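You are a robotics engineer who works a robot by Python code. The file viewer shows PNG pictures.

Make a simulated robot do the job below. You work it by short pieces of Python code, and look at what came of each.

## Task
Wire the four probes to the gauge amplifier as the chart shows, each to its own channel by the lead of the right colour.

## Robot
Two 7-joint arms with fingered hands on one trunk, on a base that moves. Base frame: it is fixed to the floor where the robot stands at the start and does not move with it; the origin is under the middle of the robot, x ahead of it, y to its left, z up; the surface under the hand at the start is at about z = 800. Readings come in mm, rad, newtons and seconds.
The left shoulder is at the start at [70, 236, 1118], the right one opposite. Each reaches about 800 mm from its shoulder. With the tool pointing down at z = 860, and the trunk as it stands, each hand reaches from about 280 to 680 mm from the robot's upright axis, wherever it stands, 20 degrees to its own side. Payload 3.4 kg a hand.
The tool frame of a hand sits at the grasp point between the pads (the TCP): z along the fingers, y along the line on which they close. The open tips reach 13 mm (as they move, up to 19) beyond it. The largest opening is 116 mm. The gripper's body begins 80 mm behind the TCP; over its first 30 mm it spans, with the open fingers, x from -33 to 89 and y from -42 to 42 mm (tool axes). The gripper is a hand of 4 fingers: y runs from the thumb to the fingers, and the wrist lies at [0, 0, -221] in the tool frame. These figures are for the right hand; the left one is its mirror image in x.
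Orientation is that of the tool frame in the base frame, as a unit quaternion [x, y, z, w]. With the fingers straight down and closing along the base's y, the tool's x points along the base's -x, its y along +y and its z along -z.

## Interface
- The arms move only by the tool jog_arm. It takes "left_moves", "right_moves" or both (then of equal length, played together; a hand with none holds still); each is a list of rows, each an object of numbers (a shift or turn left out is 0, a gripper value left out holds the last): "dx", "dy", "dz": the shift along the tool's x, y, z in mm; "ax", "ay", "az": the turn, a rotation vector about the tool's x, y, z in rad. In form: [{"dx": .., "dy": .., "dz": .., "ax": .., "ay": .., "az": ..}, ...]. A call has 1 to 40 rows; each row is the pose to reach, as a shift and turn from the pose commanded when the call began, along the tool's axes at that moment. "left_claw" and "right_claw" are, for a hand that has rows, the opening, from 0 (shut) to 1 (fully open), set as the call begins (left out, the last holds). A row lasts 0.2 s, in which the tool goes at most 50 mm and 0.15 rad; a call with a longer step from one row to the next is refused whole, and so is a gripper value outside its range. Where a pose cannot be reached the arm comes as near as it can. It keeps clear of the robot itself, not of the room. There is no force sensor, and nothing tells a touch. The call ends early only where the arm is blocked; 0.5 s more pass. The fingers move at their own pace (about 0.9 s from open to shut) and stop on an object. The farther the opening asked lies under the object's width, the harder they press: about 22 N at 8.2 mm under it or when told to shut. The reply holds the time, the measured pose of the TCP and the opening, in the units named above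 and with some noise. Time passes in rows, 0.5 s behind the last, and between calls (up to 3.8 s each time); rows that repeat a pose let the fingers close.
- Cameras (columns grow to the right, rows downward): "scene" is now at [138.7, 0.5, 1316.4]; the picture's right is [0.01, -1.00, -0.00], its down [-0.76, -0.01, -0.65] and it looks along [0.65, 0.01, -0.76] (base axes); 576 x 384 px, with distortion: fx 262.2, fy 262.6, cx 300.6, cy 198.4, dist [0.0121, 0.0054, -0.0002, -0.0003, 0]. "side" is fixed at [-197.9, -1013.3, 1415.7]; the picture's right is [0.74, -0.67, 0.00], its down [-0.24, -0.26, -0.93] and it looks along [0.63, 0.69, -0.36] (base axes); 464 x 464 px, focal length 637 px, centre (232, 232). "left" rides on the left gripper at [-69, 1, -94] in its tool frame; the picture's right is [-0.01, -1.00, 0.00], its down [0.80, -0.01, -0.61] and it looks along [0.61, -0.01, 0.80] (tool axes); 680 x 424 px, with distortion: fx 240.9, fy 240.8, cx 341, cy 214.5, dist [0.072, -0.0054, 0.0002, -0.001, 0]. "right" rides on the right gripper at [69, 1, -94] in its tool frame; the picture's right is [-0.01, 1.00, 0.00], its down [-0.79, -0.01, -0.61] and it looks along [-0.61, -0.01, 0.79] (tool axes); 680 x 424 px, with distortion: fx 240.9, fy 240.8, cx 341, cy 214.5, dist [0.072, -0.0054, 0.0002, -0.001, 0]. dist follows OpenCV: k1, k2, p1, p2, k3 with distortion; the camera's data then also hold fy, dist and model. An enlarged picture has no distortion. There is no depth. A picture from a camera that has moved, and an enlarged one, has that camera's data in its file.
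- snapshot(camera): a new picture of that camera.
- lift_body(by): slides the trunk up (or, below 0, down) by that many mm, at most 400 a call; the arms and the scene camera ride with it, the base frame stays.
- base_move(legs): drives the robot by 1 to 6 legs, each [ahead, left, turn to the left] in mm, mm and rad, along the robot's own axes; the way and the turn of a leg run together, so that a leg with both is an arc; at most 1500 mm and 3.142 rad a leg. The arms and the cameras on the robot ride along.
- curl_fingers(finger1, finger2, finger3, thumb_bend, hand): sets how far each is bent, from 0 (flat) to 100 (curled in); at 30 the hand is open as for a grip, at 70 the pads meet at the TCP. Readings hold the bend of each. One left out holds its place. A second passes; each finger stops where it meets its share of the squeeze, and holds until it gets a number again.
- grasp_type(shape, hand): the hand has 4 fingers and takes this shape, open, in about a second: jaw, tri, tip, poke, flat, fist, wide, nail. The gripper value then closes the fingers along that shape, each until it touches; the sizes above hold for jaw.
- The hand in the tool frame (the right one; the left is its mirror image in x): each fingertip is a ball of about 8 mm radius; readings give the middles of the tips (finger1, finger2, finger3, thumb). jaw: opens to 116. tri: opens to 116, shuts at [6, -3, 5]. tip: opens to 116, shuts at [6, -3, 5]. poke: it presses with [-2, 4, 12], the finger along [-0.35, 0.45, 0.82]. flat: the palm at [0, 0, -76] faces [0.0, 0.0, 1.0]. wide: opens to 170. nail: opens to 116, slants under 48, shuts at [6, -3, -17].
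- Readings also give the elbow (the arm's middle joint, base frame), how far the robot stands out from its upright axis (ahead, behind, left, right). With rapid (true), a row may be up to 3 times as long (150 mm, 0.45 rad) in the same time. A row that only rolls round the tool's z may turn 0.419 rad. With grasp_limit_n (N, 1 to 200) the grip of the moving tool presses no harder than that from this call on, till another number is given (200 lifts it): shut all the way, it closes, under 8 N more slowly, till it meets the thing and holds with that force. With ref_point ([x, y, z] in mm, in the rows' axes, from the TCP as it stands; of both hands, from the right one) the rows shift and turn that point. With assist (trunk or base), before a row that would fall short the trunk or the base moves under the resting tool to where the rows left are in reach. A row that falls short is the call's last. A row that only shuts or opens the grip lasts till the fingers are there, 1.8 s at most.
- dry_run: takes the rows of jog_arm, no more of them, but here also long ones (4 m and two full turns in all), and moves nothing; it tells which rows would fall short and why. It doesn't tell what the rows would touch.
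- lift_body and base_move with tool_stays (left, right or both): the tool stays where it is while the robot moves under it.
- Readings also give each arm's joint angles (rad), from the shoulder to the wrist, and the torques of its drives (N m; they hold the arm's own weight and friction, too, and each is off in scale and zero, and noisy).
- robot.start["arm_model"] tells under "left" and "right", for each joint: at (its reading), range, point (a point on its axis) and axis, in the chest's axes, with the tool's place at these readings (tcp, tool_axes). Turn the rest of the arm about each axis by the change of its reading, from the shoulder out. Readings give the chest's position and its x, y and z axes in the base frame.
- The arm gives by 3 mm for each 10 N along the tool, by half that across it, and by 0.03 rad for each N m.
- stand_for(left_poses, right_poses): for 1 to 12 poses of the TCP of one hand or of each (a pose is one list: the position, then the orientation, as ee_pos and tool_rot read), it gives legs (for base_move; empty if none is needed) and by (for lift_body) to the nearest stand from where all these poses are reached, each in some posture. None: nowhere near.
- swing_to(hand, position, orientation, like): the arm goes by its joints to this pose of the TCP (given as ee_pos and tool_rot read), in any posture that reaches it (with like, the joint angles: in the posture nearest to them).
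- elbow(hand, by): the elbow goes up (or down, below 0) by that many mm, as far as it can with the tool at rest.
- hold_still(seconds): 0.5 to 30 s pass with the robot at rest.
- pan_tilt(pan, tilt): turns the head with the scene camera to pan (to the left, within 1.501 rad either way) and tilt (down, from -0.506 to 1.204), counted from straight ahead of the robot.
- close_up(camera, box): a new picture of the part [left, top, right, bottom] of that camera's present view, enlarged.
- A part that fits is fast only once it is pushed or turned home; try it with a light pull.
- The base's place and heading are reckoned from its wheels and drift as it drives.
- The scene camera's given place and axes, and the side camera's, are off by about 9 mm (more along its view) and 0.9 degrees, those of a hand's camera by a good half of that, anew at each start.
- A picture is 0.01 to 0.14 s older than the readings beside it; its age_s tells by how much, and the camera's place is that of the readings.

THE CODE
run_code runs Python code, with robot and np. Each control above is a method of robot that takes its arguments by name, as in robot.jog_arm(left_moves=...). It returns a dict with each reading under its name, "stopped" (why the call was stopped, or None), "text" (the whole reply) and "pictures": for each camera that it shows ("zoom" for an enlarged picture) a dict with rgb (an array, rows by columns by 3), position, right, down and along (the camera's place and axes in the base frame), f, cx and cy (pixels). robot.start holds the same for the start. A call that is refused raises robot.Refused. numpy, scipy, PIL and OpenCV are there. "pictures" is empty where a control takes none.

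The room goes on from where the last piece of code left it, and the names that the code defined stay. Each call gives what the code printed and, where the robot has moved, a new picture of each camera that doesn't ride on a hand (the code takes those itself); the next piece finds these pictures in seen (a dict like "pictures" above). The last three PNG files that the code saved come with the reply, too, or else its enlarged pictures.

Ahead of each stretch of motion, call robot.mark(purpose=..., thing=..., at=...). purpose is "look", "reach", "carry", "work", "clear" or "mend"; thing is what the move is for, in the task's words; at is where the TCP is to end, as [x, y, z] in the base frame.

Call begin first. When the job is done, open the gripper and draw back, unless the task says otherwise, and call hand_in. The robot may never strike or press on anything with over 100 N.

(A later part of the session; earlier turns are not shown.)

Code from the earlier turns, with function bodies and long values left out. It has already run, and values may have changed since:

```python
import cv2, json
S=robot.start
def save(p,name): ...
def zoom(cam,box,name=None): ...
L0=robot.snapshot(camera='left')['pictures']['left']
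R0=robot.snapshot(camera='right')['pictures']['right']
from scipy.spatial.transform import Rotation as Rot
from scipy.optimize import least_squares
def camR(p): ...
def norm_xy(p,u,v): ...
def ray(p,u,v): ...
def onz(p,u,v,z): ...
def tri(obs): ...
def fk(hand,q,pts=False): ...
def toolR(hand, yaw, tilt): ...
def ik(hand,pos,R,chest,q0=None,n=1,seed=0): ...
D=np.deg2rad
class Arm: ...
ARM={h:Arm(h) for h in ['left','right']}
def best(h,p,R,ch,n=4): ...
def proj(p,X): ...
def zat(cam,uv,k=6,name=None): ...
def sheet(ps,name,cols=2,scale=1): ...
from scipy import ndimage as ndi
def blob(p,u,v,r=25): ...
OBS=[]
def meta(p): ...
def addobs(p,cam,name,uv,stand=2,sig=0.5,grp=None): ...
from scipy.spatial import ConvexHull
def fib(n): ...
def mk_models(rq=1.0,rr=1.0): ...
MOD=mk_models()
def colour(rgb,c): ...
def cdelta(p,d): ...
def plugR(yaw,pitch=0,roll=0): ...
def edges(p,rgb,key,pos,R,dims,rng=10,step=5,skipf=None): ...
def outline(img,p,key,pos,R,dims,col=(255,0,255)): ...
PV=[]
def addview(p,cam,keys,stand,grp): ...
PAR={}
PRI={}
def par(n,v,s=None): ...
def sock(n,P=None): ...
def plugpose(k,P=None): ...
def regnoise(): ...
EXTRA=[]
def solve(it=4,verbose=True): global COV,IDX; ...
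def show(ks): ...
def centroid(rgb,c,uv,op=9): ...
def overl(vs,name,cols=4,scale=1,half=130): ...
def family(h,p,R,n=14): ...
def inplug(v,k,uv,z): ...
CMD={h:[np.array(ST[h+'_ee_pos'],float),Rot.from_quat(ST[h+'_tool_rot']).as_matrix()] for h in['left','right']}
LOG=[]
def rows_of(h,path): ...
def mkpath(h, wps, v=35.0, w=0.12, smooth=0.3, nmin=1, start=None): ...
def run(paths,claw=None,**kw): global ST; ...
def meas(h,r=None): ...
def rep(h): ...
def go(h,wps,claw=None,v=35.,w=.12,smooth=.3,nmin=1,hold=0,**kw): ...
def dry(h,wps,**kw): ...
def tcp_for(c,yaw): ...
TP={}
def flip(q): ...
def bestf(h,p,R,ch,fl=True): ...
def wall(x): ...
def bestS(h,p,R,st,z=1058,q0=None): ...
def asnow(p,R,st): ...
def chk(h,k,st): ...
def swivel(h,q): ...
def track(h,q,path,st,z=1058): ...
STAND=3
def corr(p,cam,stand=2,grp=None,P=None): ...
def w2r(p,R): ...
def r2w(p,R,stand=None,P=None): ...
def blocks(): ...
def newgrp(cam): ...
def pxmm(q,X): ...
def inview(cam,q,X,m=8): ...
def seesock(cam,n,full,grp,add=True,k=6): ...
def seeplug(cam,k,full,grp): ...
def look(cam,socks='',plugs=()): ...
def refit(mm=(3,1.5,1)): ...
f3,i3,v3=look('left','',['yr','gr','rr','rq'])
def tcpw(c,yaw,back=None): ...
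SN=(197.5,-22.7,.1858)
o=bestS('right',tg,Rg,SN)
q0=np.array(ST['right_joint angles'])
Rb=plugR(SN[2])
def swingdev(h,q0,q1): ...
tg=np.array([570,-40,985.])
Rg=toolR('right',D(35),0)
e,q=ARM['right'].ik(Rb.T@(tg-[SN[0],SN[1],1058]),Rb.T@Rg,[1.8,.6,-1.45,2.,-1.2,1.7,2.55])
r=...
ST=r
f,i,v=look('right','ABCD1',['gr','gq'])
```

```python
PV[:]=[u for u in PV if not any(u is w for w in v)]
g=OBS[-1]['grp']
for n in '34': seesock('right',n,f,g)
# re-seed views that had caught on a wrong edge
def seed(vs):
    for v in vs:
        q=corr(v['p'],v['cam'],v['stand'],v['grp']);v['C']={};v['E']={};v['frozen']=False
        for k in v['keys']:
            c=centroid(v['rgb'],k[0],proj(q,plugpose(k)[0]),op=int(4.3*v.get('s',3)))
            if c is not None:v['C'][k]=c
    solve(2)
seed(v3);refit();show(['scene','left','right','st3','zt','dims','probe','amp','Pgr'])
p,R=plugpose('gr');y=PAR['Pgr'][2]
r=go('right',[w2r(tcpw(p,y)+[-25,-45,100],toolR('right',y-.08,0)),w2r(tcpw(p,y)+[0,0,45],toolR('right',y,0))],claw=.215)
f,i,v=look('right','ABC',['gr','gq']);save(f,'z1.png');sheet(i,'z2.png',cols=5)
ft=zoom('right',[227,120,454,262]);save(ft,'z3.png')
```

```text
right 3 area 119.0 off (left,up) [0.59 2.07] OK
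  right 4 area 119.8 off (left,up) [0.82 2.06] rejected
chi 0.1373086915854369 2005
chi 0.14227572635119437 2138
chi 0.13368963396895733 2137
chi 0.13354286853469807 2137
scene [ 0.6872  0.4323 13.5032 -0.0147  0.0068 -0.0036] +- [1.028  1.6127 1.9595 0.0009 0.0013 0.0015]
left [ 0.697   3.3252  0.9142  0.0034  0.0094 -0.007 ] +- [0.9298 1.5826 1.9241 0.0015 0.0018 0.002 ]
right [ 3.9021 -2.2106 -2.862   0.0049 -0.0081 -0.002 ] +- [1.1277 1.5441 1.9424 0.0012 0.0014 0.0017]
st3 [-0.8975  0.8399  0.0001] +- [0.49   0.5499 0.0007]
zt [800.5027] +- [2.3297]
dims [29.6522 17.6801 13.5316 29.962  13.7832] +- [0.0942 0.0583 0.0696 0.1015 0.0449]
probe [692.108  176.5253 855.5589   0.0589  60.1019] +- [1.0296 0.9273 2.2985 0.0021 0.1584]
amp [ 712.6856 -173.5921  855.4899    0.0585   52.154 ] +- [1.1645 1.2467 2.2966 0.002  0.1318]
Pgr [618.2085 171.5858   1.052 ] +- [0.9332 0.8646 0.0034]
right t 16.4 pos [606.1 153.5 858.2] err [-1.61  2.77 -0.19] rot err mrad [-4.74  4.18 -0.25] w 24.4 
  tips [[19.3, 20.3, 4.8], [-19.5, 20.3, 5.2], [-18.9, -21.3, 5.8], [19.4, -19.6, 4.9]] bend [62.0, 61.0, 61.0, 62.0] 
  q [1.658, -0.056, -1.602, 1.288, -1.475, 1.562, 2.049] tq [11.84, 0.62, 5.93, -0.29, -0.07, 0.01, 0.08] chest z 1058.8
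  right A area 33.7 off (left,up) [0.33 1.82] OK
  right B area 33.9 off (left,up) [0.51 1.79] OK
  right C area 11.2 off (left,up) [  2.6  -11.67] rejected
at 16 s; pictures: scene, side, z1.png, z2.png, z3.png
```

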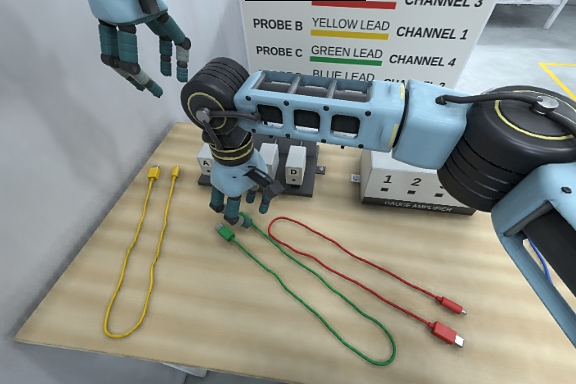

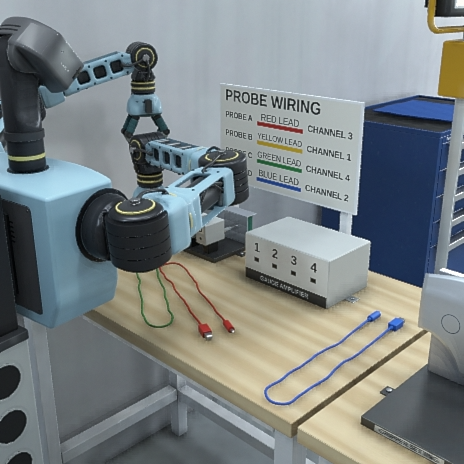

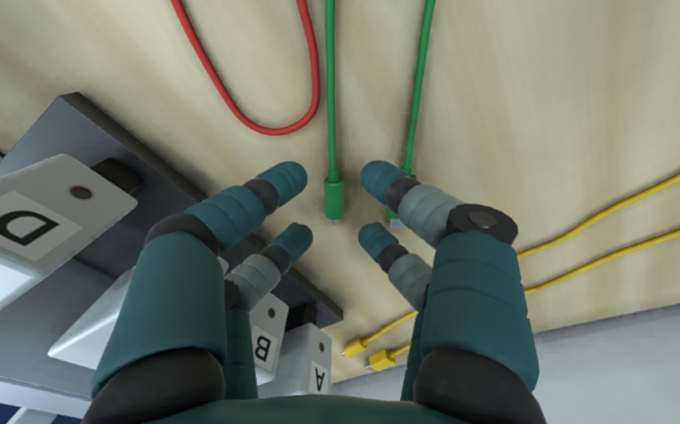

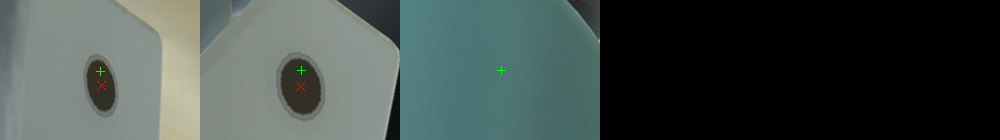

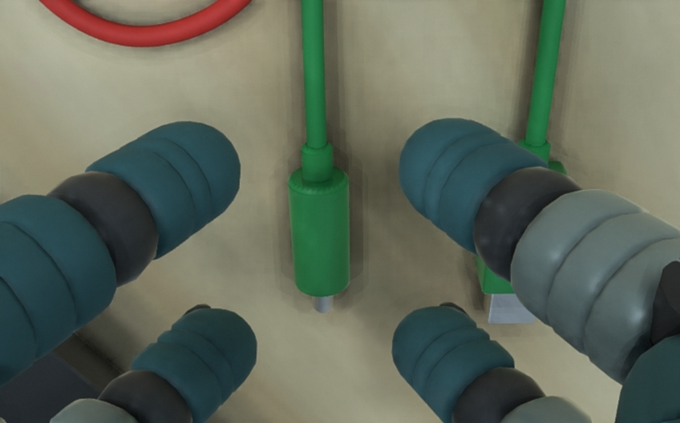

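```python
PV[:]=[u for u in PV if u is not v[1]]
g=v[0]['grp'];seesock('right','D',f,g,k=4)
SAMP={'left':[],'right':[]}
def samp(h,r,p):
    t,R=meas(h,r);SAMP[h].append(np.r_[R.T@(np.array(p['position'])-t),Rot.from_matrix(R.T@camR(p)).as_rotvec()])
samp('right',S,R0);samp('left',S,L0);samp('right',ST,f)
for o in OBS:
    if o['grp']==g: pass
samp('right',LOG[-2],[o for o in OBS if o['name']=='3'][-1]['p'])
print(np.array2string(np.array(SAMP['right']),precision=4));print(np.array2string(np.array(SAMP['left']),precision=4))
def teal(rgb):
    f=rgb.astype(float);return np.clip(((f[...,1]+f[...,2])/2-f[...,0])/(f.sum(2)+20)/.09,0,1)*np.clip((f[...,2]/(f[...,1]+1)-.7)/.15,0,1)
MN={}
def setMN(h):
    a=np.array(SAMP[h]);MN[h]=(np.array([69. if h=='right' else -69.,1,-94]),Rot.from_rotvec(a[:,3:]).mean().as_matrix())
setMN('right');setMN('left')
for h in MN: par('m'+h,np.zeros(6),[.35,.35,.35,.0015,.0015,.0015])
par('rtip',[8.],[.3])
def camtool(h,p,P=None):
    P=P or PAR;q=dict(p);q['position']=MN[h][0];q['right'],q['down'],q['along']=MN[h][1].T
    return cdelta(q,P[h]+P['m'+h])
def tipedges(q,rgb,c,rng=12):
    cm=ndi.gaussian_filter(teal(rgb),1.);o=q['position'];d=c-o;L=np.linalg.norm(d);d/=L
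    a=np.array([0,-np.sign(c[1]),0.])+[0,0,.6];a-=d*(a@d);a/=np.linalg.norm(a);b=np.cross(d,a);out=[];cu=proj(q,c)
    for th in np.linspace(-1.3,1.3,21):
        n3=(a*np.cos(th)+b*np.sin(th))*np.sqrt(1-(8/L)**2)-d*8/L;u=proj(q,c+8*n3);n=(u-cu)/np.linalg.norm(u-cu)
        s=np.arange(-rng,rng+.1,.5);vv=ndi.map_coordinates(cm,(u+s[:,None]*n)[:,::-1].T,order=1,mode='nearest')
        k=np.nonzero((vv[:-1]>=.5)&(vv[1:]<.5))[0]
        if len(k)==1: out.append((n3,n,u+n*(s[k[0]]+.25)))
    return [np.array(x) for x in zip(*out)] if len(out)>7 else None
TN=[0]
def addtips(h,z,tips,which=range(4)):
    q=camtool(h,z);im=z['rgb'].copy()
    for i in which:
        c=np.array(tips[i],float);E=tipedges(q,z['rgb'],c,rng=int(3*pxmm(q,c)))
        if E is None: continue
        TN[0]+=1;nm='t%d'%TN[0];par(nm,c,[.35,.35,.35]);s=pxmm(q,c)
        def ff(P,E=E,nm=nm,p=meta(z),s=s): return ((proj(camtool(h,p,P),P[nm]+P['rtip']*E[0])-E[2])*E[1]).sum(1)/(.3*s)
        EXTRA.append((ff,[h,'m'+h,nm,'rtip']))
        for m in E[2]: cv2.circle(im,tuple(int(round(x)) for x in m),1,(255,0,0),-1)
        cv2.drawMarker(im,tuple(int(round(x)) for x in proj(q,c)),(255,255,0),0,8,1)
    return im
im=addtips('right',ft,ST['right_fingertips']);save({'rgb':im},'z1.png')
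seed([v[0]]);refit();show(['scene','left','right','mright','rtip','st3','zt','dims','probe','amp','Pgr','n'+g]+['t%d'%i for i in range(1,TN[0]+1)])
overl([v[0]],'z2.png',half=200)
def toolest(h,p,grp):
    c=corr(p,h,STAND,grp);m=camtool(h,p);R=camR(c)@camR(m).T;return c['position']-R@m['position'],R
pe,Re=toolest('right',f,g);print('tool est',pe,Rot.from_matrix(Re@r2w(*CMD['right'])[1].T).as_rotvec()*1000,'cmd',r2w(*CMD['right'])[0],'read',r2w(*meas('right'))[0])
print('plug in tool',Re.T@(plugpose('gr')[0]-pe))
```

```text
right D area 33.0 off (left,up) [0.95 1.81] OK
[[ 69.2      1.893  -96.4964  -0.5097  -0.513    1.519 ]
 [ 69.0473   0.398  -95.4738  -0.5101  -0.5126   1.5198]
 [ 69.5511  -0.7291 -94.3546  -0.5102  -0.513    1.5167]]
[[-68.8137   2.1    -93.2378  -0.5095   0.513   -1.5185]]
chi 0.13722956727825625 2229
chi 0.12968764388842513 2265
chi 0.13041731650467617 2266
chi 0.12977121202769656 2265
scene [ 0.3876  0.3134 12.7495 -0.0146  0.0079 -0.0019] +- [0.5719 0.6681 0.8217 0.0009 0.0011 0.0012]
left [ 1.1081  4.4816  0.6867  0.0036  0.008  -0.0054] +- [0.7416 0.9386 0.7927 0.0014 0.0016 0.0018]
right [ 4.2156 -2.8162 -3.8984  0.0045 -0.0093 -0.0001] +- [0.3971 0.4374 0.8091 0.001  0.0012 0.0014]
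mright [-0.1336  0.0058 -0.0153 -0.0001 -0.0005  0.0006] +- [0.3222 0.3325 0.3413 0.0015 0.0015 0.0015]
rtip [7.8544] +- [0.0834]
st3 [-1.0037  0.7226  0.0002] +- [0.4227 0.504  0.0007]
zt [801.8287] +- [0.9281]
dims [29.6107 17.655  13.5135 29.9178 13.7739] +- [0.0722 0.046  0.0646 0.0803 0.0341]
probe [691.4888 175.8582 856.8516   0.0567  60.0323] +- [0.7567 0.6943 0.8959 0.0017 0.0972]
amp [ 711.2698 -173.8012  856.7606    0.0563   52.0629] +- [0.8003 0.6565 0.895  0.0017 0.0784]
Pgr [617.7129 171.1029   1.0498] +- [0.6932 0.6249 0.003 ]
nright16 [-0.0468 -0.5581  0.3042  0.0012 -0.      0.0005] +- [0.3285 0.3048 0.3285 0.001  0.0013 0.001 ]
t1 [19.2242 20.4063  4.7543] +- [0.2433 0.2279 0.3225]
t2 [-19.0451  20.4698   5.5767] +- [0.2821 0.2238 0.3016]
t3 [-19.1457 -20.9528   5.6166] +- [0.2806 0.2312 0.3008]
t4 [ 19.2608 -20.0897   4.7679] +- [0.2483 0.2292 0.3211]
tool est [605.26 153.71 858.96] [-5.65  5.78 -0.97] cmd [606.68 151.56 858.39] read [605.07 154.33 858.2 ]
plug in tool [-21.67  -2.28  50.08]
at 16 s; pictures: z1.png, z2.png
```

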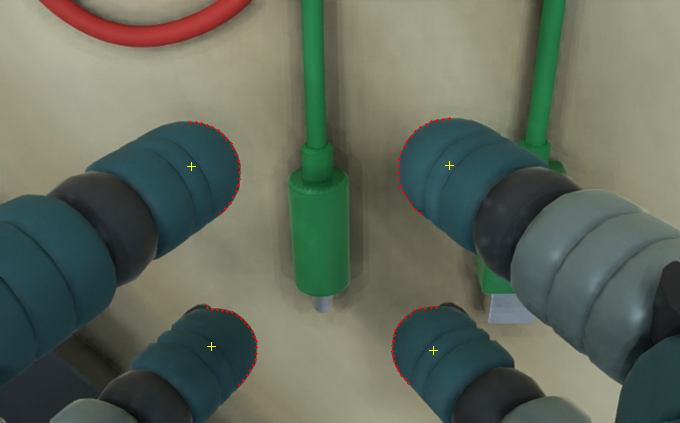

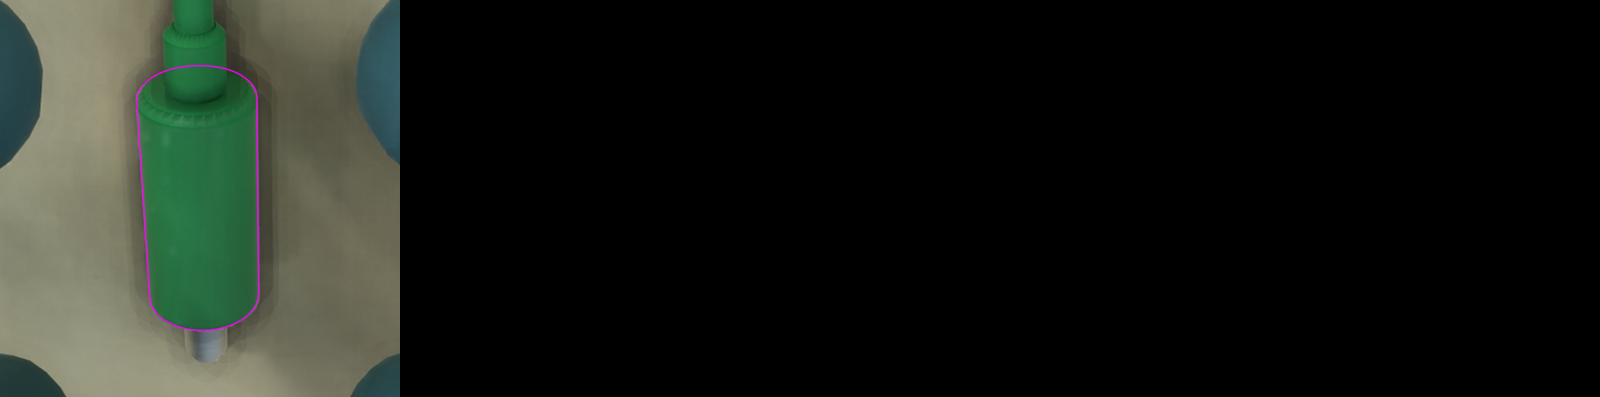

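```python
EXTRA.append((lambda P: np.array([(P['probe'][4]-60)/.03,(P['amp'][4]-52)/.03]),['probe','amp']));solve(2);show(['zt','dims','probe','amp','Pgr','right'])
def handplug(h,key,init,k=4.5,rng=(2.5,1.2,.8),prior=None,name=None,z=None):
    # pose of the plug in the tool frame: x,y,z, yaw,pitch,roll about the nominal held pose
    Rn=toolR(h,0,0).T
    pose=lambda x:(x[:3],Rn@plugR(*x[3:6]))
    x=np.array(init,float);m=x.copy();sg=np.array(prior if prior is not None else [3,3,3,.1,.1,.1 if key[1]=='q' else .001])
    if z is None:
        full=robot.snapshot(camera=h)['pictures'][h];z=zat(h,proj(camtool(h,full),x[:3]),k)
    q=camtool(h,z);s=pxmm(q,x[:3]);dims=PAR['dims']
    def skip(rgb,m_,n):
        u=np.round(m_+n*5).astype(int);return TE[np.clip(u[1],0,423),np.clip(u[0],0,679)]>.5
    TE=teal(z['rgb'])
    for rg in rng:
        E=edges(q,z['rgb'],key,*pose(x),dims,rng=max(4,int(rg*s)),step=4,skipf=skip)
        def ff(x):
            p_,R_=pose(x);return np.r_[((proj(q,(E[0]@dims+E[1])@R_.T+p_)-E[3])*E[2]).sum(1)/(.15*s),(x-m)/sg]
        r=least_squares(ff,x,loss='soft_l1');x=r.x
    sd=np.sqrt(np.diag(np.linalg.inv(r.jac.T@r.jac)))
    print('plug in tool',x[:3],'yaw,pitch(down+),roll deg',np.degrees(x[3:]),'sd',sd[:3],np.degrees(sd[3:]),'n',len(E[0]),'rms mm %.2f'%(np.sqrt(np.mean(r.fun[:-6]**2))*.15))
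    im=z['rgb'].copy();outline(im,q,key,*pose(x),dims)
    for m_ in E[3]: cv2.circle(im,tuple(int(round(a)) for a in m_),1,(255,255,0),-1)
    if name: save({'rgb':im},name)
    return x,z,im
p,R=plugpose('gr');y=PAR['Pgr'][2];t=tcpw(p,y);t[2]=PAR['zt'][0]+12.8
t[:2]+=[.7,-1.1]
r=go('right',[w2r(t,toolR('right',y,0))],v=14,smooth=.8)
x,z,im=handplug('right','gr',[-23,0,6,0,0,0],k=3.5,prior=[3,3,3,.05,.01,.001],name='z1.png')
```

```text
chi 0.1300207770061885 2267
zt [802.1007] +- [0.816]
dims [29.5892 17.6425 13.5055 29.8969 13.7638] +- [0.062  0.0407 0.0626 0.0712 0.0291]
probe [691.2694 175.6969 857.0743   0.0565  59.9972] +- [0.6162 0.6271 0.8149 0.0017 0.0276]
amp [ 710.9454 -173.7187  857.0019    0.0561   52.011 ] +- [0.6162 0.6402 0.8118 0.0017 0.0271]
Pgr [617.5371 170.9532   1.0497] +- [0.6068 0.5612 0.003 ]
right [ 4.2901 -2.8231 -3.9519  0.0045 -0.0094  0.0001] +- [0.3695 0.4374 0.8045 0.001  0.0012 0.0014]
right t 17.8 pos [606.7 149.4 816.5] err [-1.2   0.28  1.6 ] rot err mrad [-2.    3.46 -0.53] w 24.7 
  tips [[19.3, 20.3, 4.8], [-19.5, 20.3, 5.2], [-18.9, -21.3, 5.8], [19.4, -19.6, 4.9]] bend [61.0, 61.0, 61.0, 61.0] 
  q [1.592, -0.047, -1.66, 1.3, -1.525, 1.491, 2.051] tq [11.16, -0.76, 5.33, -0.37, 0.04, -0.04, 0.1] chest z 1058.8
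plug in tool [-22.87   0.69   7.28] yaw,pitch(down+),roll deg [-0.28 -0.29 -0.  ] sd [0.24 0.02 0.26] [0.12 0.43 0.06] n 108 rms mm 0.07
at 18 s; pictures: scene, side, z1.png
```

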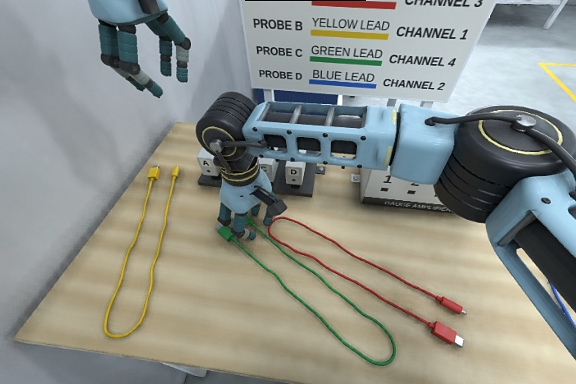

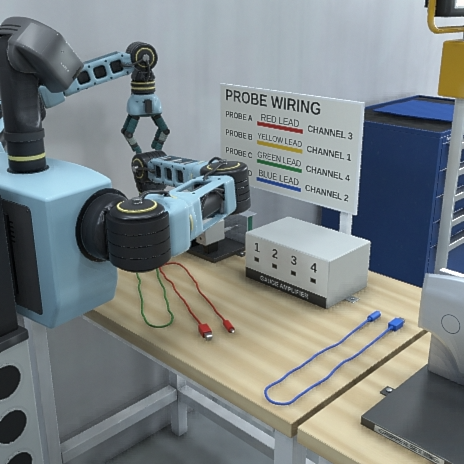

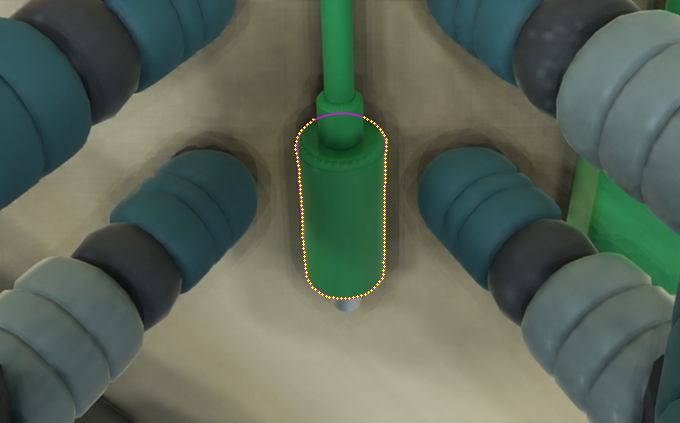

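```python
r=run({'right':[tuple(CMD['right'])]},{'right':.045})
x,z,im=handplug('right','gr',x,k=3.5,prior=[3,3,3,.1,.1,.001],name='z1.png')
```

```text
right t 19.3 pos [606.6 149.6 816.2] err [-1.3   0.48  1.3 ] rot err mrad [-1.    1.73 -0.53] w 8.0 
  tips [[18.8, 4.9, 2.3], [-18.2, 12.3, 4.8], [-19.6, -12.9, 5.9], [19.2, -7.6, 3.0]] bend [72.0, 67.0, 67.0, 68.0] 
  q [1.592, -0.047, -1.66, 1.3, -1.527, 1.489, 2.053] tq [11.33, 0.01, 5.7, -0.05, 0.07, -0.01, 0.03] chest z 1058.8
plug in tool [-22.19   0.14   6.28] yaw,pitch(down+),roll deg [-0.03  0.87 -0.  ] sd [0.64 0.05 0.73] [0.16 1.13 0.06] n 66 rms mm 0.11
at 19 s; pictures: scene, side, z1.png
```

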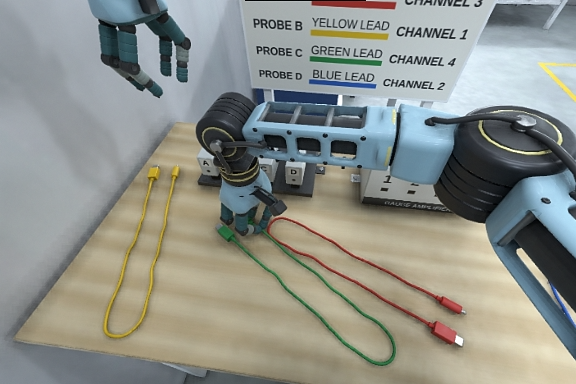

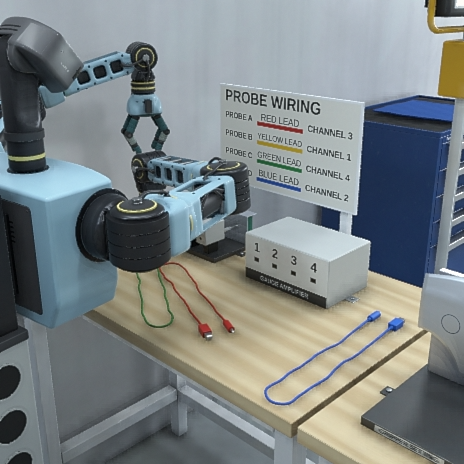

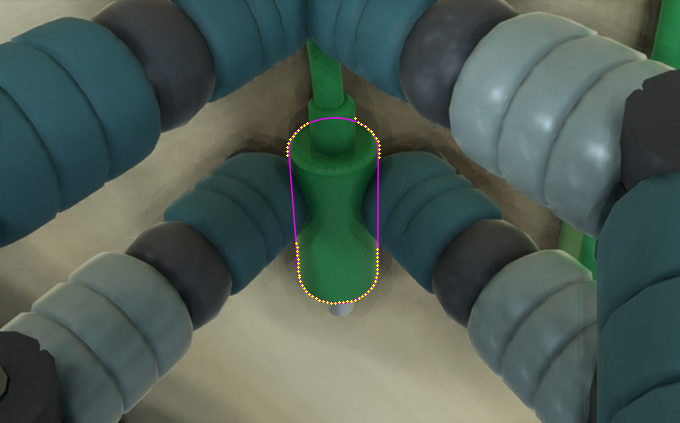

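```python
TIP={'r':15+9.5,'q':15+13.5}
def axis(): y=PAR['amp'][3];return np.array([np.cos(y),np.sin(y),0.]),np.array([-np.sin(y),np.cos(y),0.]),y
def pose_for(h,n,x,gap,off=(0,0),level=False):
    # tool pose (world) that puts the held plug's tip 'gap' in front of socket n
    a,l,y=axis();kind='r' if n in 'ABCD' else 'q'
    Rp=toolR(h,0,0).T@plugR(*x[3:6]);R=plugR(y)@Rp.T if level else toolR(h,y-x[3],0)
    tip=x[:3]+Rp[:,0]*TIP[kind]
    return sock(n)-a*gap+l*off[0]+np.array([0,0,off[1]])-R@tip,R
robot.mark(purpose='carry',thing='green lead, round plug, to probe C',at=[658,144,863])
p0,R0_=CMD['right'];pt,Rt=w2r(*pose_for('right','C',x,14))
pa=mkpath('right',[(p0+[0,0,22],R0_)],v=8,smooth=0)
pb=mkpath('right',[(p0+[8,-3,42],toolR('right',D(40),0)),(pt,Rt)],v=15,w=.11,smooth=.4,start=pa[-1])
r=run({'right':pa+pb+[pb[-1]]})
f=robot.snapshot(camera='right')['pictures']['right'];save(f,'z2.png')
x,z,im=handplug('right','gr',x,k=3.5,prior=[3,3,3,.1,.15,.001],name='z1.png')
```

```text
right t 22.9 pos [633.3 143.2 864.3] err [-0.19  1.8   0.57] rot err mrad [-2.17  5.94  1.55] w 5.5 
  tips [[18.7, 11.2, 5.0], [-18.2, 12.3, 4.8], [-19.6, -12.9, 5.9], [19.3, -11.4, 5.7]] bend [68.0, 67.0, 67.0, 68.0] 
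  q [1.682, -0.033, -1.621, 1.229, -1.447, 1.559, 2.958] tq [12.64, 0.25, 6.03, -0.58, 0.0, 0.03, 0.03] chest z 1058.8
plug in tool [-23.63   0.24   8.4 ] yaw,pitch(down+),roll deg [ 1.23 -3.95 -0.  ] sd [0.47 0.04 0.53] [0.19 1.02 0.06] n 51 rms mm 0.15
at 23 s; pictures: scene, side, z2.png, z1.png
```

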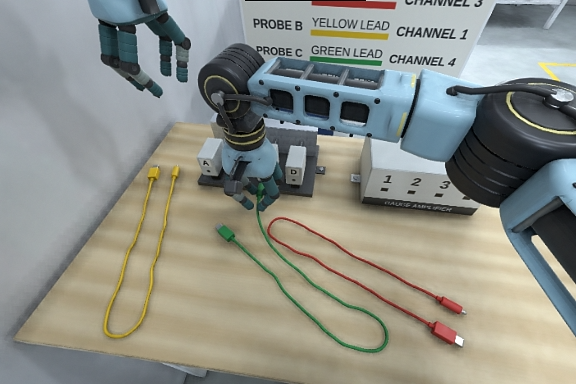

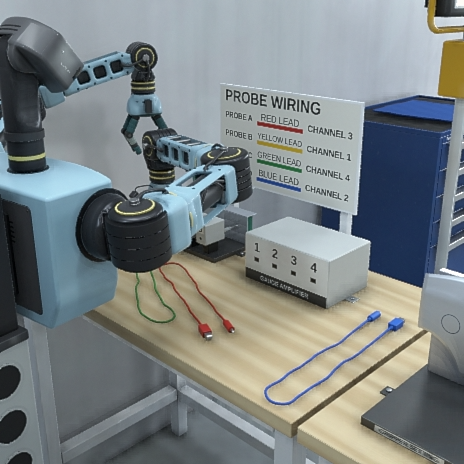

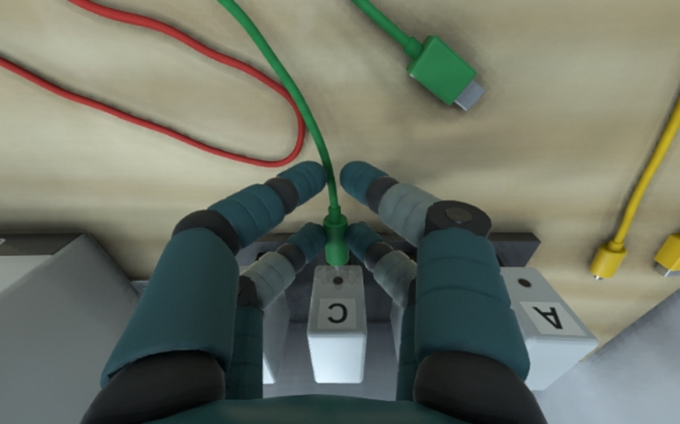

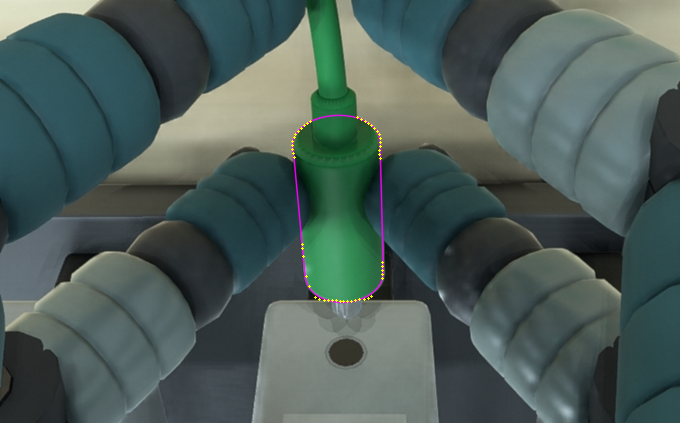

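```python
z6=zat('right',(338,250),5);save(z6,'z1.png')
fs=seen['scene'];qs=corr(fs,'scene',STAND);zs=zat('scene',proj(qs,sock('C')-[22,0,0]));
fl=robot.snapshot(camera='left')['pictures']['left'];ql=corr(fl,'left',STAND);zl=zat('left',proj(ql,sock('C')-[22,0,0]))
zd=zat('side',proj(corr(seen['side'],'side'),sock('C')-[22,0,0]))
sheet([zs,zl,zd],'z2.png',cols=3)
```

```text
at 23 s; pictures: z1.png
```

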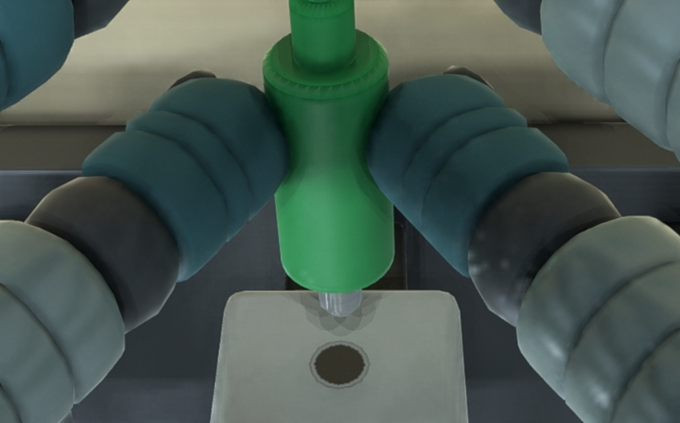

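View /workdir/runs/start0/z2.png

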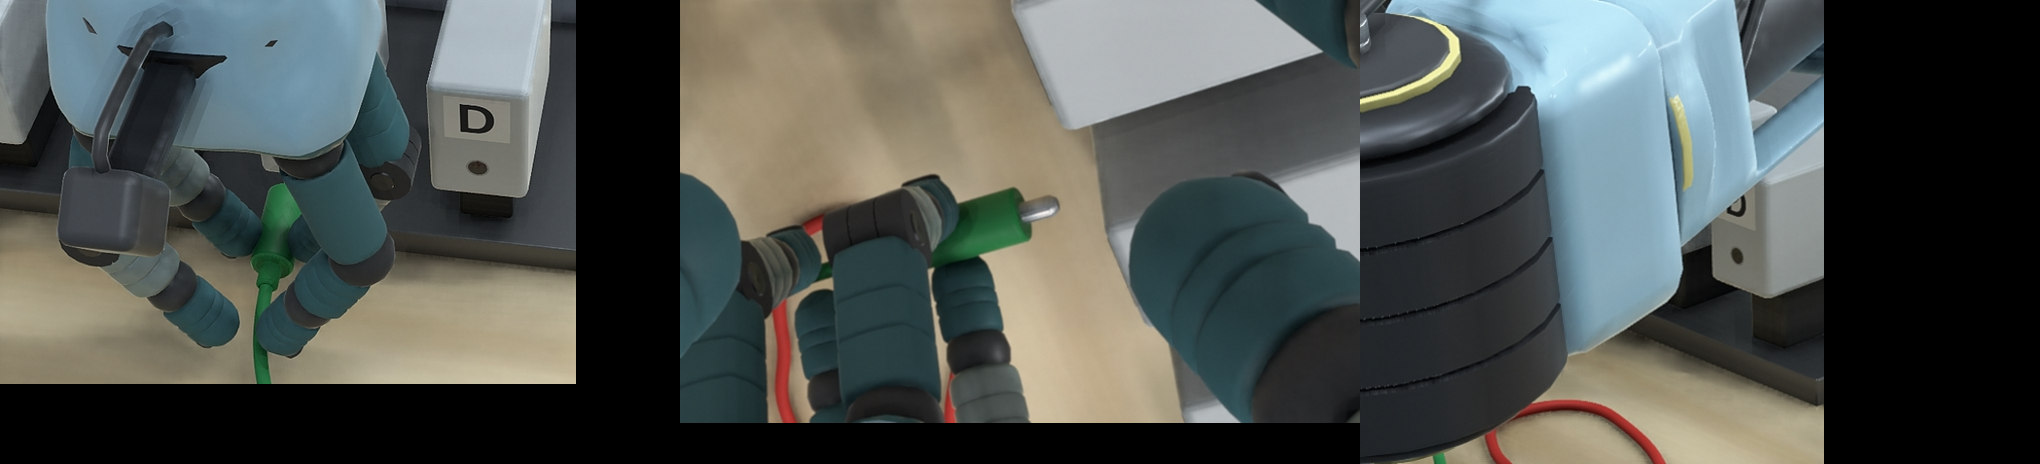

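```python
def edges(p,rgb,key,pos,R,dims,rng=10,step=5,skipf=None):
    A,B=MOD[key[1]];X=A@dims+B;uv=proj(p,X@R.T+pos);h=ConvexHull(uv).vertices
    cm=ndi.gaussian_filter(colour(rgb,key[0]),0.7);cen=uv[h].mean(0);out=[];acc=0
    F=rgb.astype(float);TE=teal(rgb) if key[0]!='b' else teal(rgb)*(1-colour(rgb,'b'))
    for i,j in zip(h,np.roll(h,-1)):
        e=uv[j]-uv[i];L=np.linalg.norm(e);tg=e/L;n=np.array([e[1],-e[0]])/L
        if n@(uv[i]-cen)<0:n=-n
        while acc<L:
            t=acc/L;acc+=step;c=uv[i]+t*e;s=np.arange(-rng-6,rng+6.01,.5);q=c+s[:,None]*n
            if q.min()<1 or q[:,0].max()>cm.shape[1]-2 or q[:,1].max()>cm.shape[0]-2: continue
            v=ndi.map_coordinates(cm,q[:,::-1].T,order=1)
            k=np.nonzero((v[:-1]>=.5)&(v[1:]<.5))[0];k=[a for a in k if a>=11 and a<len(s)-12 and v[a-6]>.75 and v[a+7]<.3]
            if not k: continue
            k=min(k,key=lambda a:abs(s[a]))
            if ndi.map_coordinates(TE,q[k+9][::-1,None],order=1)[0]>.5: continue
            C=np.mean([np.array([ndi.map_coordinates(F[...,ch_],(q+o*tg)[:,::-1].T,order=1,mode='nearest') for ch_ in range(3)]).T for o in(-1,0,1)],0)
            G=C[2:]-C[:-2];g=np.r_[0,np.linalg.norm(G,axis=1),0];w=np.arange(k-4,k+6);k2=w[np.argmax(g[w])]
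            if g[k2]<5: continue
            w=np.arange(k2-3,k2+4);ww=np.clip(g[w]-.4*g[k2],0,None);s0=(s[w]*ww).sum()/ww.sum()
            out.append((A[i]*(1-t)+A[j]*t,B[i]*(1-t)+B[j]*t,n,c+s0*n))
        acc-=L
    if len(out)<4: return None
    return [np.array(a) for a in zip(*out)]
for v in PV: v['frozen']=False
refit((1,));show(['zt','dims','probe','amp','right','left'])
def plugpose(k,P=None):
    P=P or PAR;a=P['P'+k]
    if len(a)==6: return a[:3].copy(),plugR(*a[3:])
    return np.array([a[0],a[1],P['zt'][0]+(P['dims'][2] if k[1]=='q' else P['dims'][4])/2]),plugR(a[2])
HN=[0]
def newheld(h,key,x):
    HN[0]+=1;k=key+str(HN[0]);pt,Rt=r2w(*meas(h));R=Rt@toolR(h,0,0).T@plugR(*x[3:6]);e=Rot.from_matrix(R).as_euler('ZYX')
    par('P'+k,np.r_[pt+Rt@x[:3],e],[5,5,5,.2,.2,.1 if key[1]=='q' else .001]);return k
def addz(z,cam,k,grp):
    addview(z,cam,[k],STAND,grp);v=PV[-1];s=pxmm(corr(z,cam,STAND,grp),plugpose(k)[0]);v['sig']=max(1.2,.2*s);v['step']=max(5,1.0*s);v['s']=s;return v
def tipoff(k,n):
    a,l,y=axis();p,R=plugpose(k);d=p+R[:,0]*TIP[k[1]]-sock(n);o=np.array([-d@a,d@l,d[2]])
    i=np.r_[np.arange(len(COV))[IDX['P'+k]],np.arange(len(COV))[IDX['probe' if n in'ABCD' else 'amp']]];J=np.zeros((3,len(i)));J[:,:3]=np.eye(3);J[1,3]=TIP[k[1]];J[2,4]=-TIP[k[1]];J[:,6:9]=-np.eye(3)
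    m=(1.5-('ABCD'.find(n) if n in'ABCD' else int(n)-1));J[0,9]=m*PAR['probe' if n in'ABCD' else 'amp'][4]
    e=np.degrees(PAR['P'+k][3:]-[y,0,0])
    print('tip gap,left,up',o,'+-',np.sqrt(np.diag(J@COV[np.ix_(i,i)]@J.T)),'yaw,pitch(down+),roll',e,'+-',np.degrees(np.sqrt(np.diag(COV)[IDX['P'+k]][3:])));return o,np.radians(e)
def intool(h,k,z,grp):
    pe,Re=toolest(h,z,grp);p,R=plugpose(k);x=np.r_[Re.T@(p-pe),Rot.from_matrix(toolR(h,0,0)@Re.T@R).as_euler('ZYX')]
    c=r2w(*CMD[h]);print('in tool',x[:3],np.degrees(x[3:]),'tool-cmd',pe-c[0],1000*Rot.from_matrix(Re@c[1].T).as_rotvec());return x
k=newheld('right','gr',[-22.8,.2,7,.02,-.02,0])
gR=newgrp('right');gL=newgrp('left');gS=newgrp('scene')
ims=[seesock('right',n,f,gR,k=5) for n in 'AC']+[seesock('scene',n,fs,gS) for n in 'AD123']
vs=[seeplug('left',kk,fl,gL) for kk in['yr','rr','rq']]+[seeplug('right',kk,f,gR) for kk in ['gq','yr']]
seed(vs);refit((1.5,1))
vh=[addz(z6,'right',k,gR),addz(zl,'left',k,gL),addz(zs,'scene',k,gS)]
refit((2,1,.7));overl(vh+vs,'z1.png',cols=4,half=170)
o,e=tipoff(k,'C');x=intool('right',k,z6,gR)
```

```text
chi 0.09522862816165463 2266
zt [801.9157] +- [0.8159]
dims [29.6173 17.5806 13.5859 29.8011 13.7743] +- [0.0615 0.0405 0.0626 0.0708 0.029 ]
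probe [691.3792 175.7822 856.8054   0.0557  60.0001] +- [0.6159 0.627  0.8148 0.0017 0.0275]
amp [ 710.748  -173.688   856.7856    0.0553   52.0038] +- [0.6145 0.6399 0.8117 0.0016 0.0263]
right [ 4.3868 -2.6376 -3.8152  0.0056 -0.0094  0.0009] +- [0.3694 0.4374 0.8044 0.001  0.0012 0.0014]
left [ 1.6774  4.628   0.5926  0.0034  0.0062 -0.0058] +- [0.7326 0.8627 0.7156 0.0014 0.0016 0.0018]
  right A area 33.1 off (left,up) [ 1.57 -0.88] OK
  right C area 32.8 off (left,up) [ 0.67 -1.13] OK
  scene A area 33.1 off (left,up) [ 0.62 -0.44] OK
  scene D area 33.0 off (left,up) [ 0.42 -0.25] OK
  scene 1 area 118.5 off (left,up) [ 0.38 -0.33] OK
  scene 2 area 118.9 off (left,up) [ 0.39 -0.3 ] OK
  scene 3 area 118.0 off (left,up) [ 0.36 -0.29] OK
chi 0.1037700228665847 2286
chi 0.09664102757839549 2392
chi 0.09592798508501993 2391
chi 0.11163308596080625 2477
chi 0.09957639052812797 2471
chi 0.09715152558535683 2466
tip gap,left,up [12.51  0.77  1.48] +- [0.25 0.18 0.28] yaw,pitch(down+),roll [ 1.96 -3.58 -0.1 ] +- [0.31 0.61 0.06]
in tool [-23.65   0.41   8.47] [ 1.87 -3.88  0.1 ] tool-cmd [-0.06  0.47  1.18] [-3.94  4.86  1.56]
at 23 s; pictures: z1.png
```

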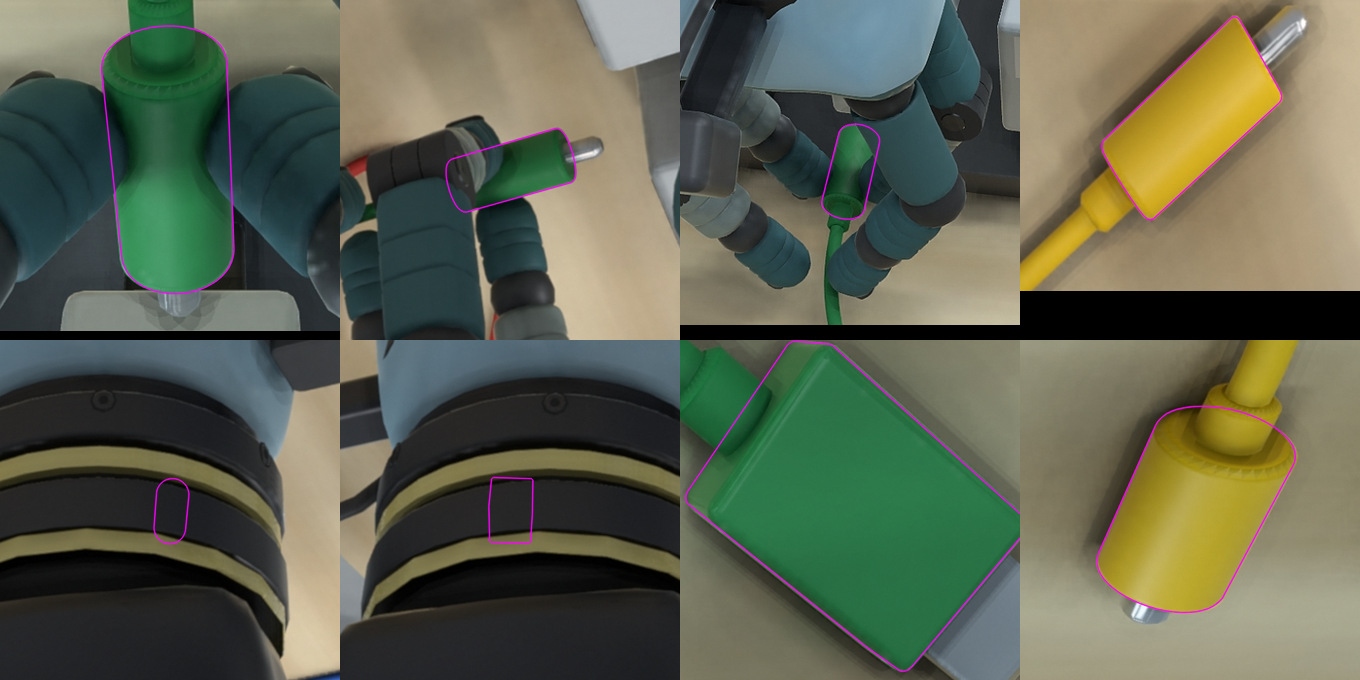

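```python
PV[:]=[u for u in PV if not any(u is w for w in vs[1:3])]
def aim(h,k,n,gap,off=(0,0),frac=(1,1,1)):
    a,l,y=axis();p,R=plugpose(k);tip=p+R[:,0]*TIP[k[1]];e=PAR['P'+k][3:]-[y,0,0]
    if k[1]=='r': frac=(frac[0],frac[1],0)
    Rd=plugR(*(np.array([y,0,0])+e*(1-np.array(frac))));dR=Rd@R.T
    want=sock(n)-a*gap+l*off[0]+np.array([0,0,off[1]]);pc,Rc=r2w(*CMD[h])
    return w2r(want+dR@(pc-tip),dR@Rc)
def check(h,key,n,x,socks=None,other=True,name='z1.png',kz=4.5,scene=True):
    k=newheld(h,key,x);g=newgrp(h);f=robot.snapshot(camera=h)['pictures'][h]
    for m in (socks or n): seesock(h,m,f,g,k=5)
    z=zat(h,proj(camtool(h,f),x[:3]+toolR(h,0,0).T@[9,0,0]),kz)
    x1,_,_=handplug(h,key,x,z=z,prior=[3,3,3,.1,.15,.1 if key[1]=='q' else .001])
    solve(1,False);pe,Re=toolest(h,z,g);PAR['P'+k][:]=np.r_[pe+Re@x1[:3],Rot.from_matrix(Re@toolR(h,0,0).T@plugR(*x1[3:])).as_euler('ZYX')];PRI['P'+k][0][:]=PAR['P'+k]
    vh=[addz(z,h,k,g)]
    if scene:
        fs=robot.snapshot(camera='scene')['pictures']['scene'];gS=newgrp('scene')
        vh.append(addz(zat('scene',proj(corr(fs,'scene',STAND),plugpose(k)[0])),'scene',k,gS))
        for m in scene if isinstance(scene,str) else '': seesock('scene',m,fs,gS)
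    for cam in ([] if other is True or not other else other):
        fo=robot.snapshot(camera=cam)['pictures'][cam];go_=newgrp(cam) if cam!='side' else None;uv=inview(cam,corr(fo,cam,STAND),plugpose(k)[0])
        if uv is not None: vh.append(addz(zat(cam,uv),cam,k,go_))
    refit((1.2,.7));ims=[]
    for v in vh:
        q=corr(v['p'],v['cam'],v['stand'],v['grp']);im=v['rgb'].copy();outline(im,q,k,*plugpose(k),PAR['dims']);ims.append(im)
    sheet(ims,name,cols=2)
    o,e=tipoff(k,n);return k,intool(h,k,z,g),o,e
r=go('right',[aim('right',k,'C',2.5,frac=(.8,.85,0))],v=5,w=.03,smooth=.6,hold=1)
k,x,o,e=check('right','gr','C',x,'AC',other=['left'],scene='D2')
```

```text
right t 24.4 pos [643.5 143.  864.1] err [-0.3   0.46 -0.69] rot err mrad [-1.44  0.9  -1.06] w 5.6 
  tips [[18.7, 11.2, 5.0], [-18.2, 12.3, 4.8], [-19.6, -12.9, 5.9], [19.3, -11.4, 5.7]] bend [68.0, 68.0, 67.0, 68.0] 
  q [1.669, -0.061, -1.611, 1.119, -1.415, 1.585, 2.908] tq [13.27, 0.61, 5.7, -0.43, 0.05, 0.02, 0.07] chest z 1058.8
  right A area 33.2 off (left,up) [0.95 0.68] OK
  right C area 29.4 off (left,up) [1.33 1.  ] OK
plug in tool [-23.42   0.18   8.36] yaw,pitch(down+),roll deg [ 1.15 -3.41  0.1 ] sd [0.41 0.04 0.46] [0.15 0.84 0.06] n 74 rms mm 0.08
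  scene D area 32.6 off (left,up) [ 0.17 -0.02] OK
  scene 2 area 119.2 off (left,up) [ 0.24 -0.12] OK
chi 0.10417575184389412 2561
chi 0.09829049118994045 2556
tip gap,left,up [ 2.61 -0.93 -0.57] +- [0.33 0.13 0.29] yaw,pitch(down+),roll [-0.43 -0.44 -0.18] +- [0.23 0.75 0.06]
in tool [-23.76   0.14   8.78] [ 1.2  -3.59  0.07] tool-cmd [0.16 0.43 0.68] [-3.78  1.75 -0.86]
at 24 s; pictures: scene, side, z1.png
```

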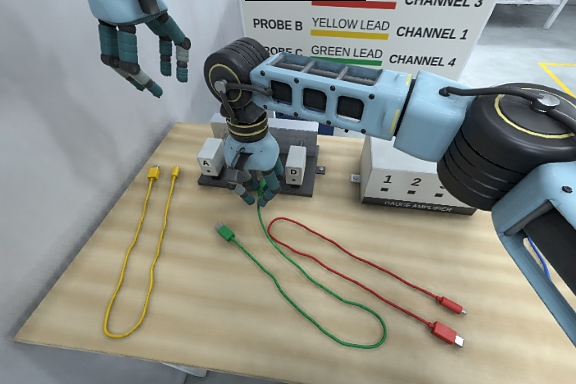

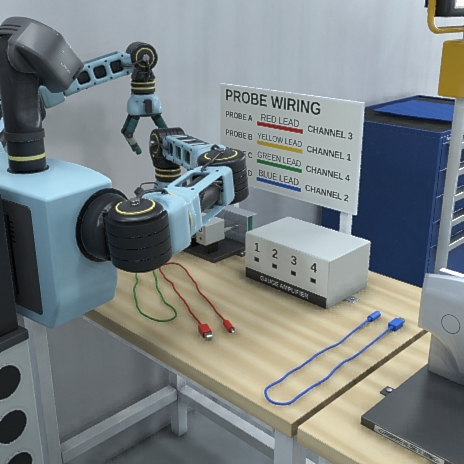

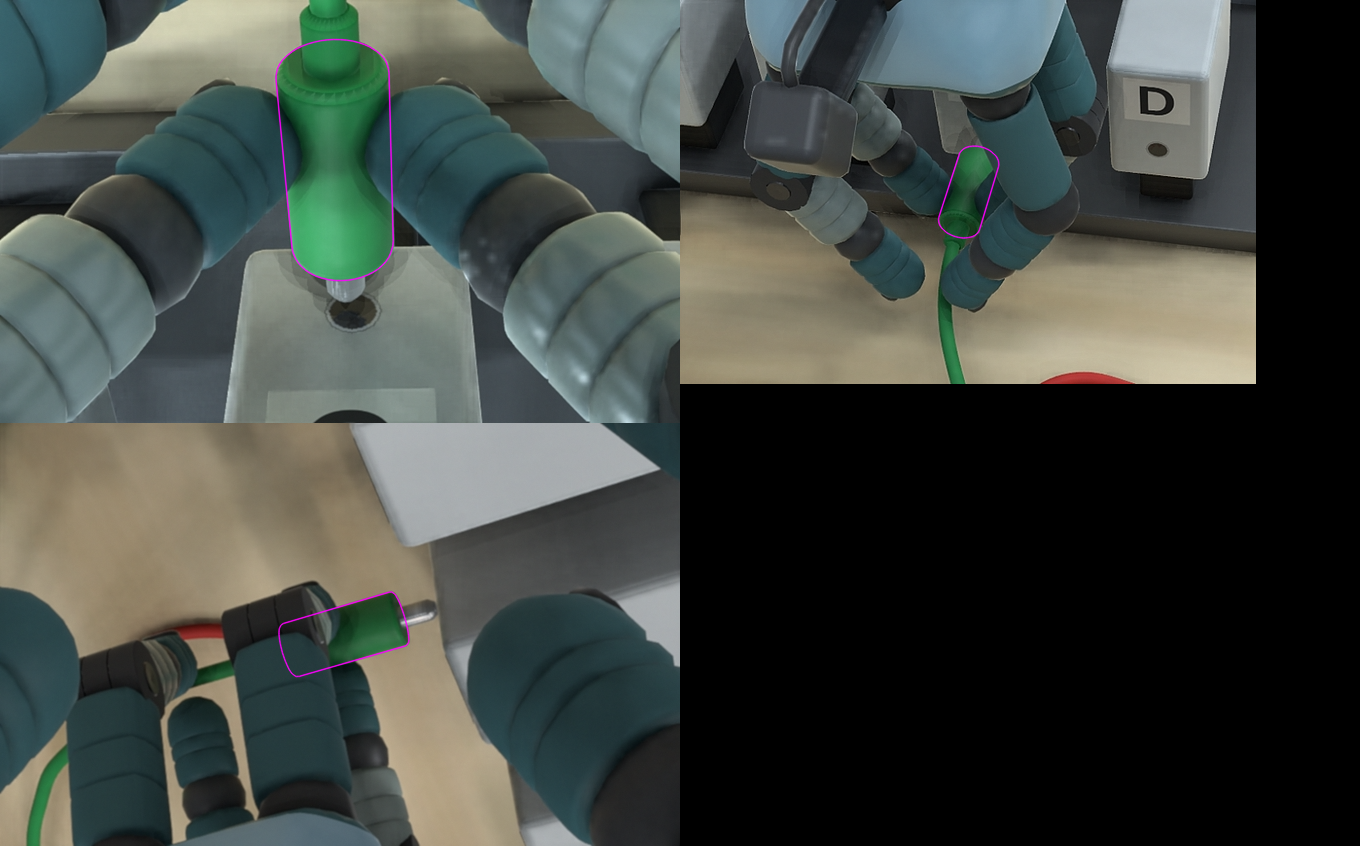

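```python
robot.mark(purpose='work',thing='green lead, round plug, into probe C',at=[658,144,865])
wp=[aim('right',k,'C',1.0,off=(0,-.2),frac=(0,0,0)),aim('right',k,'C',-11.5,off=(0,-.2),frac=(0,0,0))]
r=go('right',wp,v=2.2,smooth=.2,hold=1)
k,x,o,e=check('right','gr','C',x,'A',other=['left'],scene='D2')
```

```text
right t 27.3 pos [656.6 145.1 865.9] err [-1.24  0.83  0.74] rot err mrad [-1.44  0.9  -1.06] w 5.6 
  tips [[18.7, 11.2, 5.0], [-18.5, 10.0, 4.4], [-18.9, -9.2, 4.3], [19.3, -11.4, 5.7]] bend [68.0, 68.0, 69.0, 68.0] 
  q [1.669, -0.089, -1.611, 1.037, -1.417, 1.593, 2.852] tq [13.47, 0.7, 5.56, -0.29, 0.06, 0.1, 0.02] chest z 1058.8
  right A area 33.7 off (left,up) [-0.73  0.85] OK
Traceback (most recent call last):
  File "code37", line 5, in <module>
    k,x,o,e=check('right','gr','C',x,'A',other=['left'],scene='D2')
            ~~~~~^^^^^^^^^^^^^^^^^^^^^^^^^^^^^^^^^^^^^^^^^^^^^^^^^^
  File "code36", line 13, in check
    x1,_,_=handplug(h,key,x,z=z,prior=[3,3,3,.1,.15,.1 if key[1]=='q' else .001])
           ~~~~~~~~^^^^^^^^^^^^^^^^^^^^^^^^^^^^^^^^^^^^^^^^^^^^^^^^^^^^^^^^^^^^^^
  File "code31", line 18, in handplug
    r=least_squares(ff,x,loss='soft_l1');x=r.x
  File "code31", line 17, in ff
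    p_,R_=pose(x);return np.r_[((proj(q,(E[0]@dims+E[1])@R_.T+p_)-E[3])*E[2]).sum(1)/(.15*s),(x-m)/sg]
                                         ~^^^
TypeError: 'NoneType' object is not subscriptable
at 27 s; pictures: scene, side, 195_zoom.png, 196_zoom.png
```

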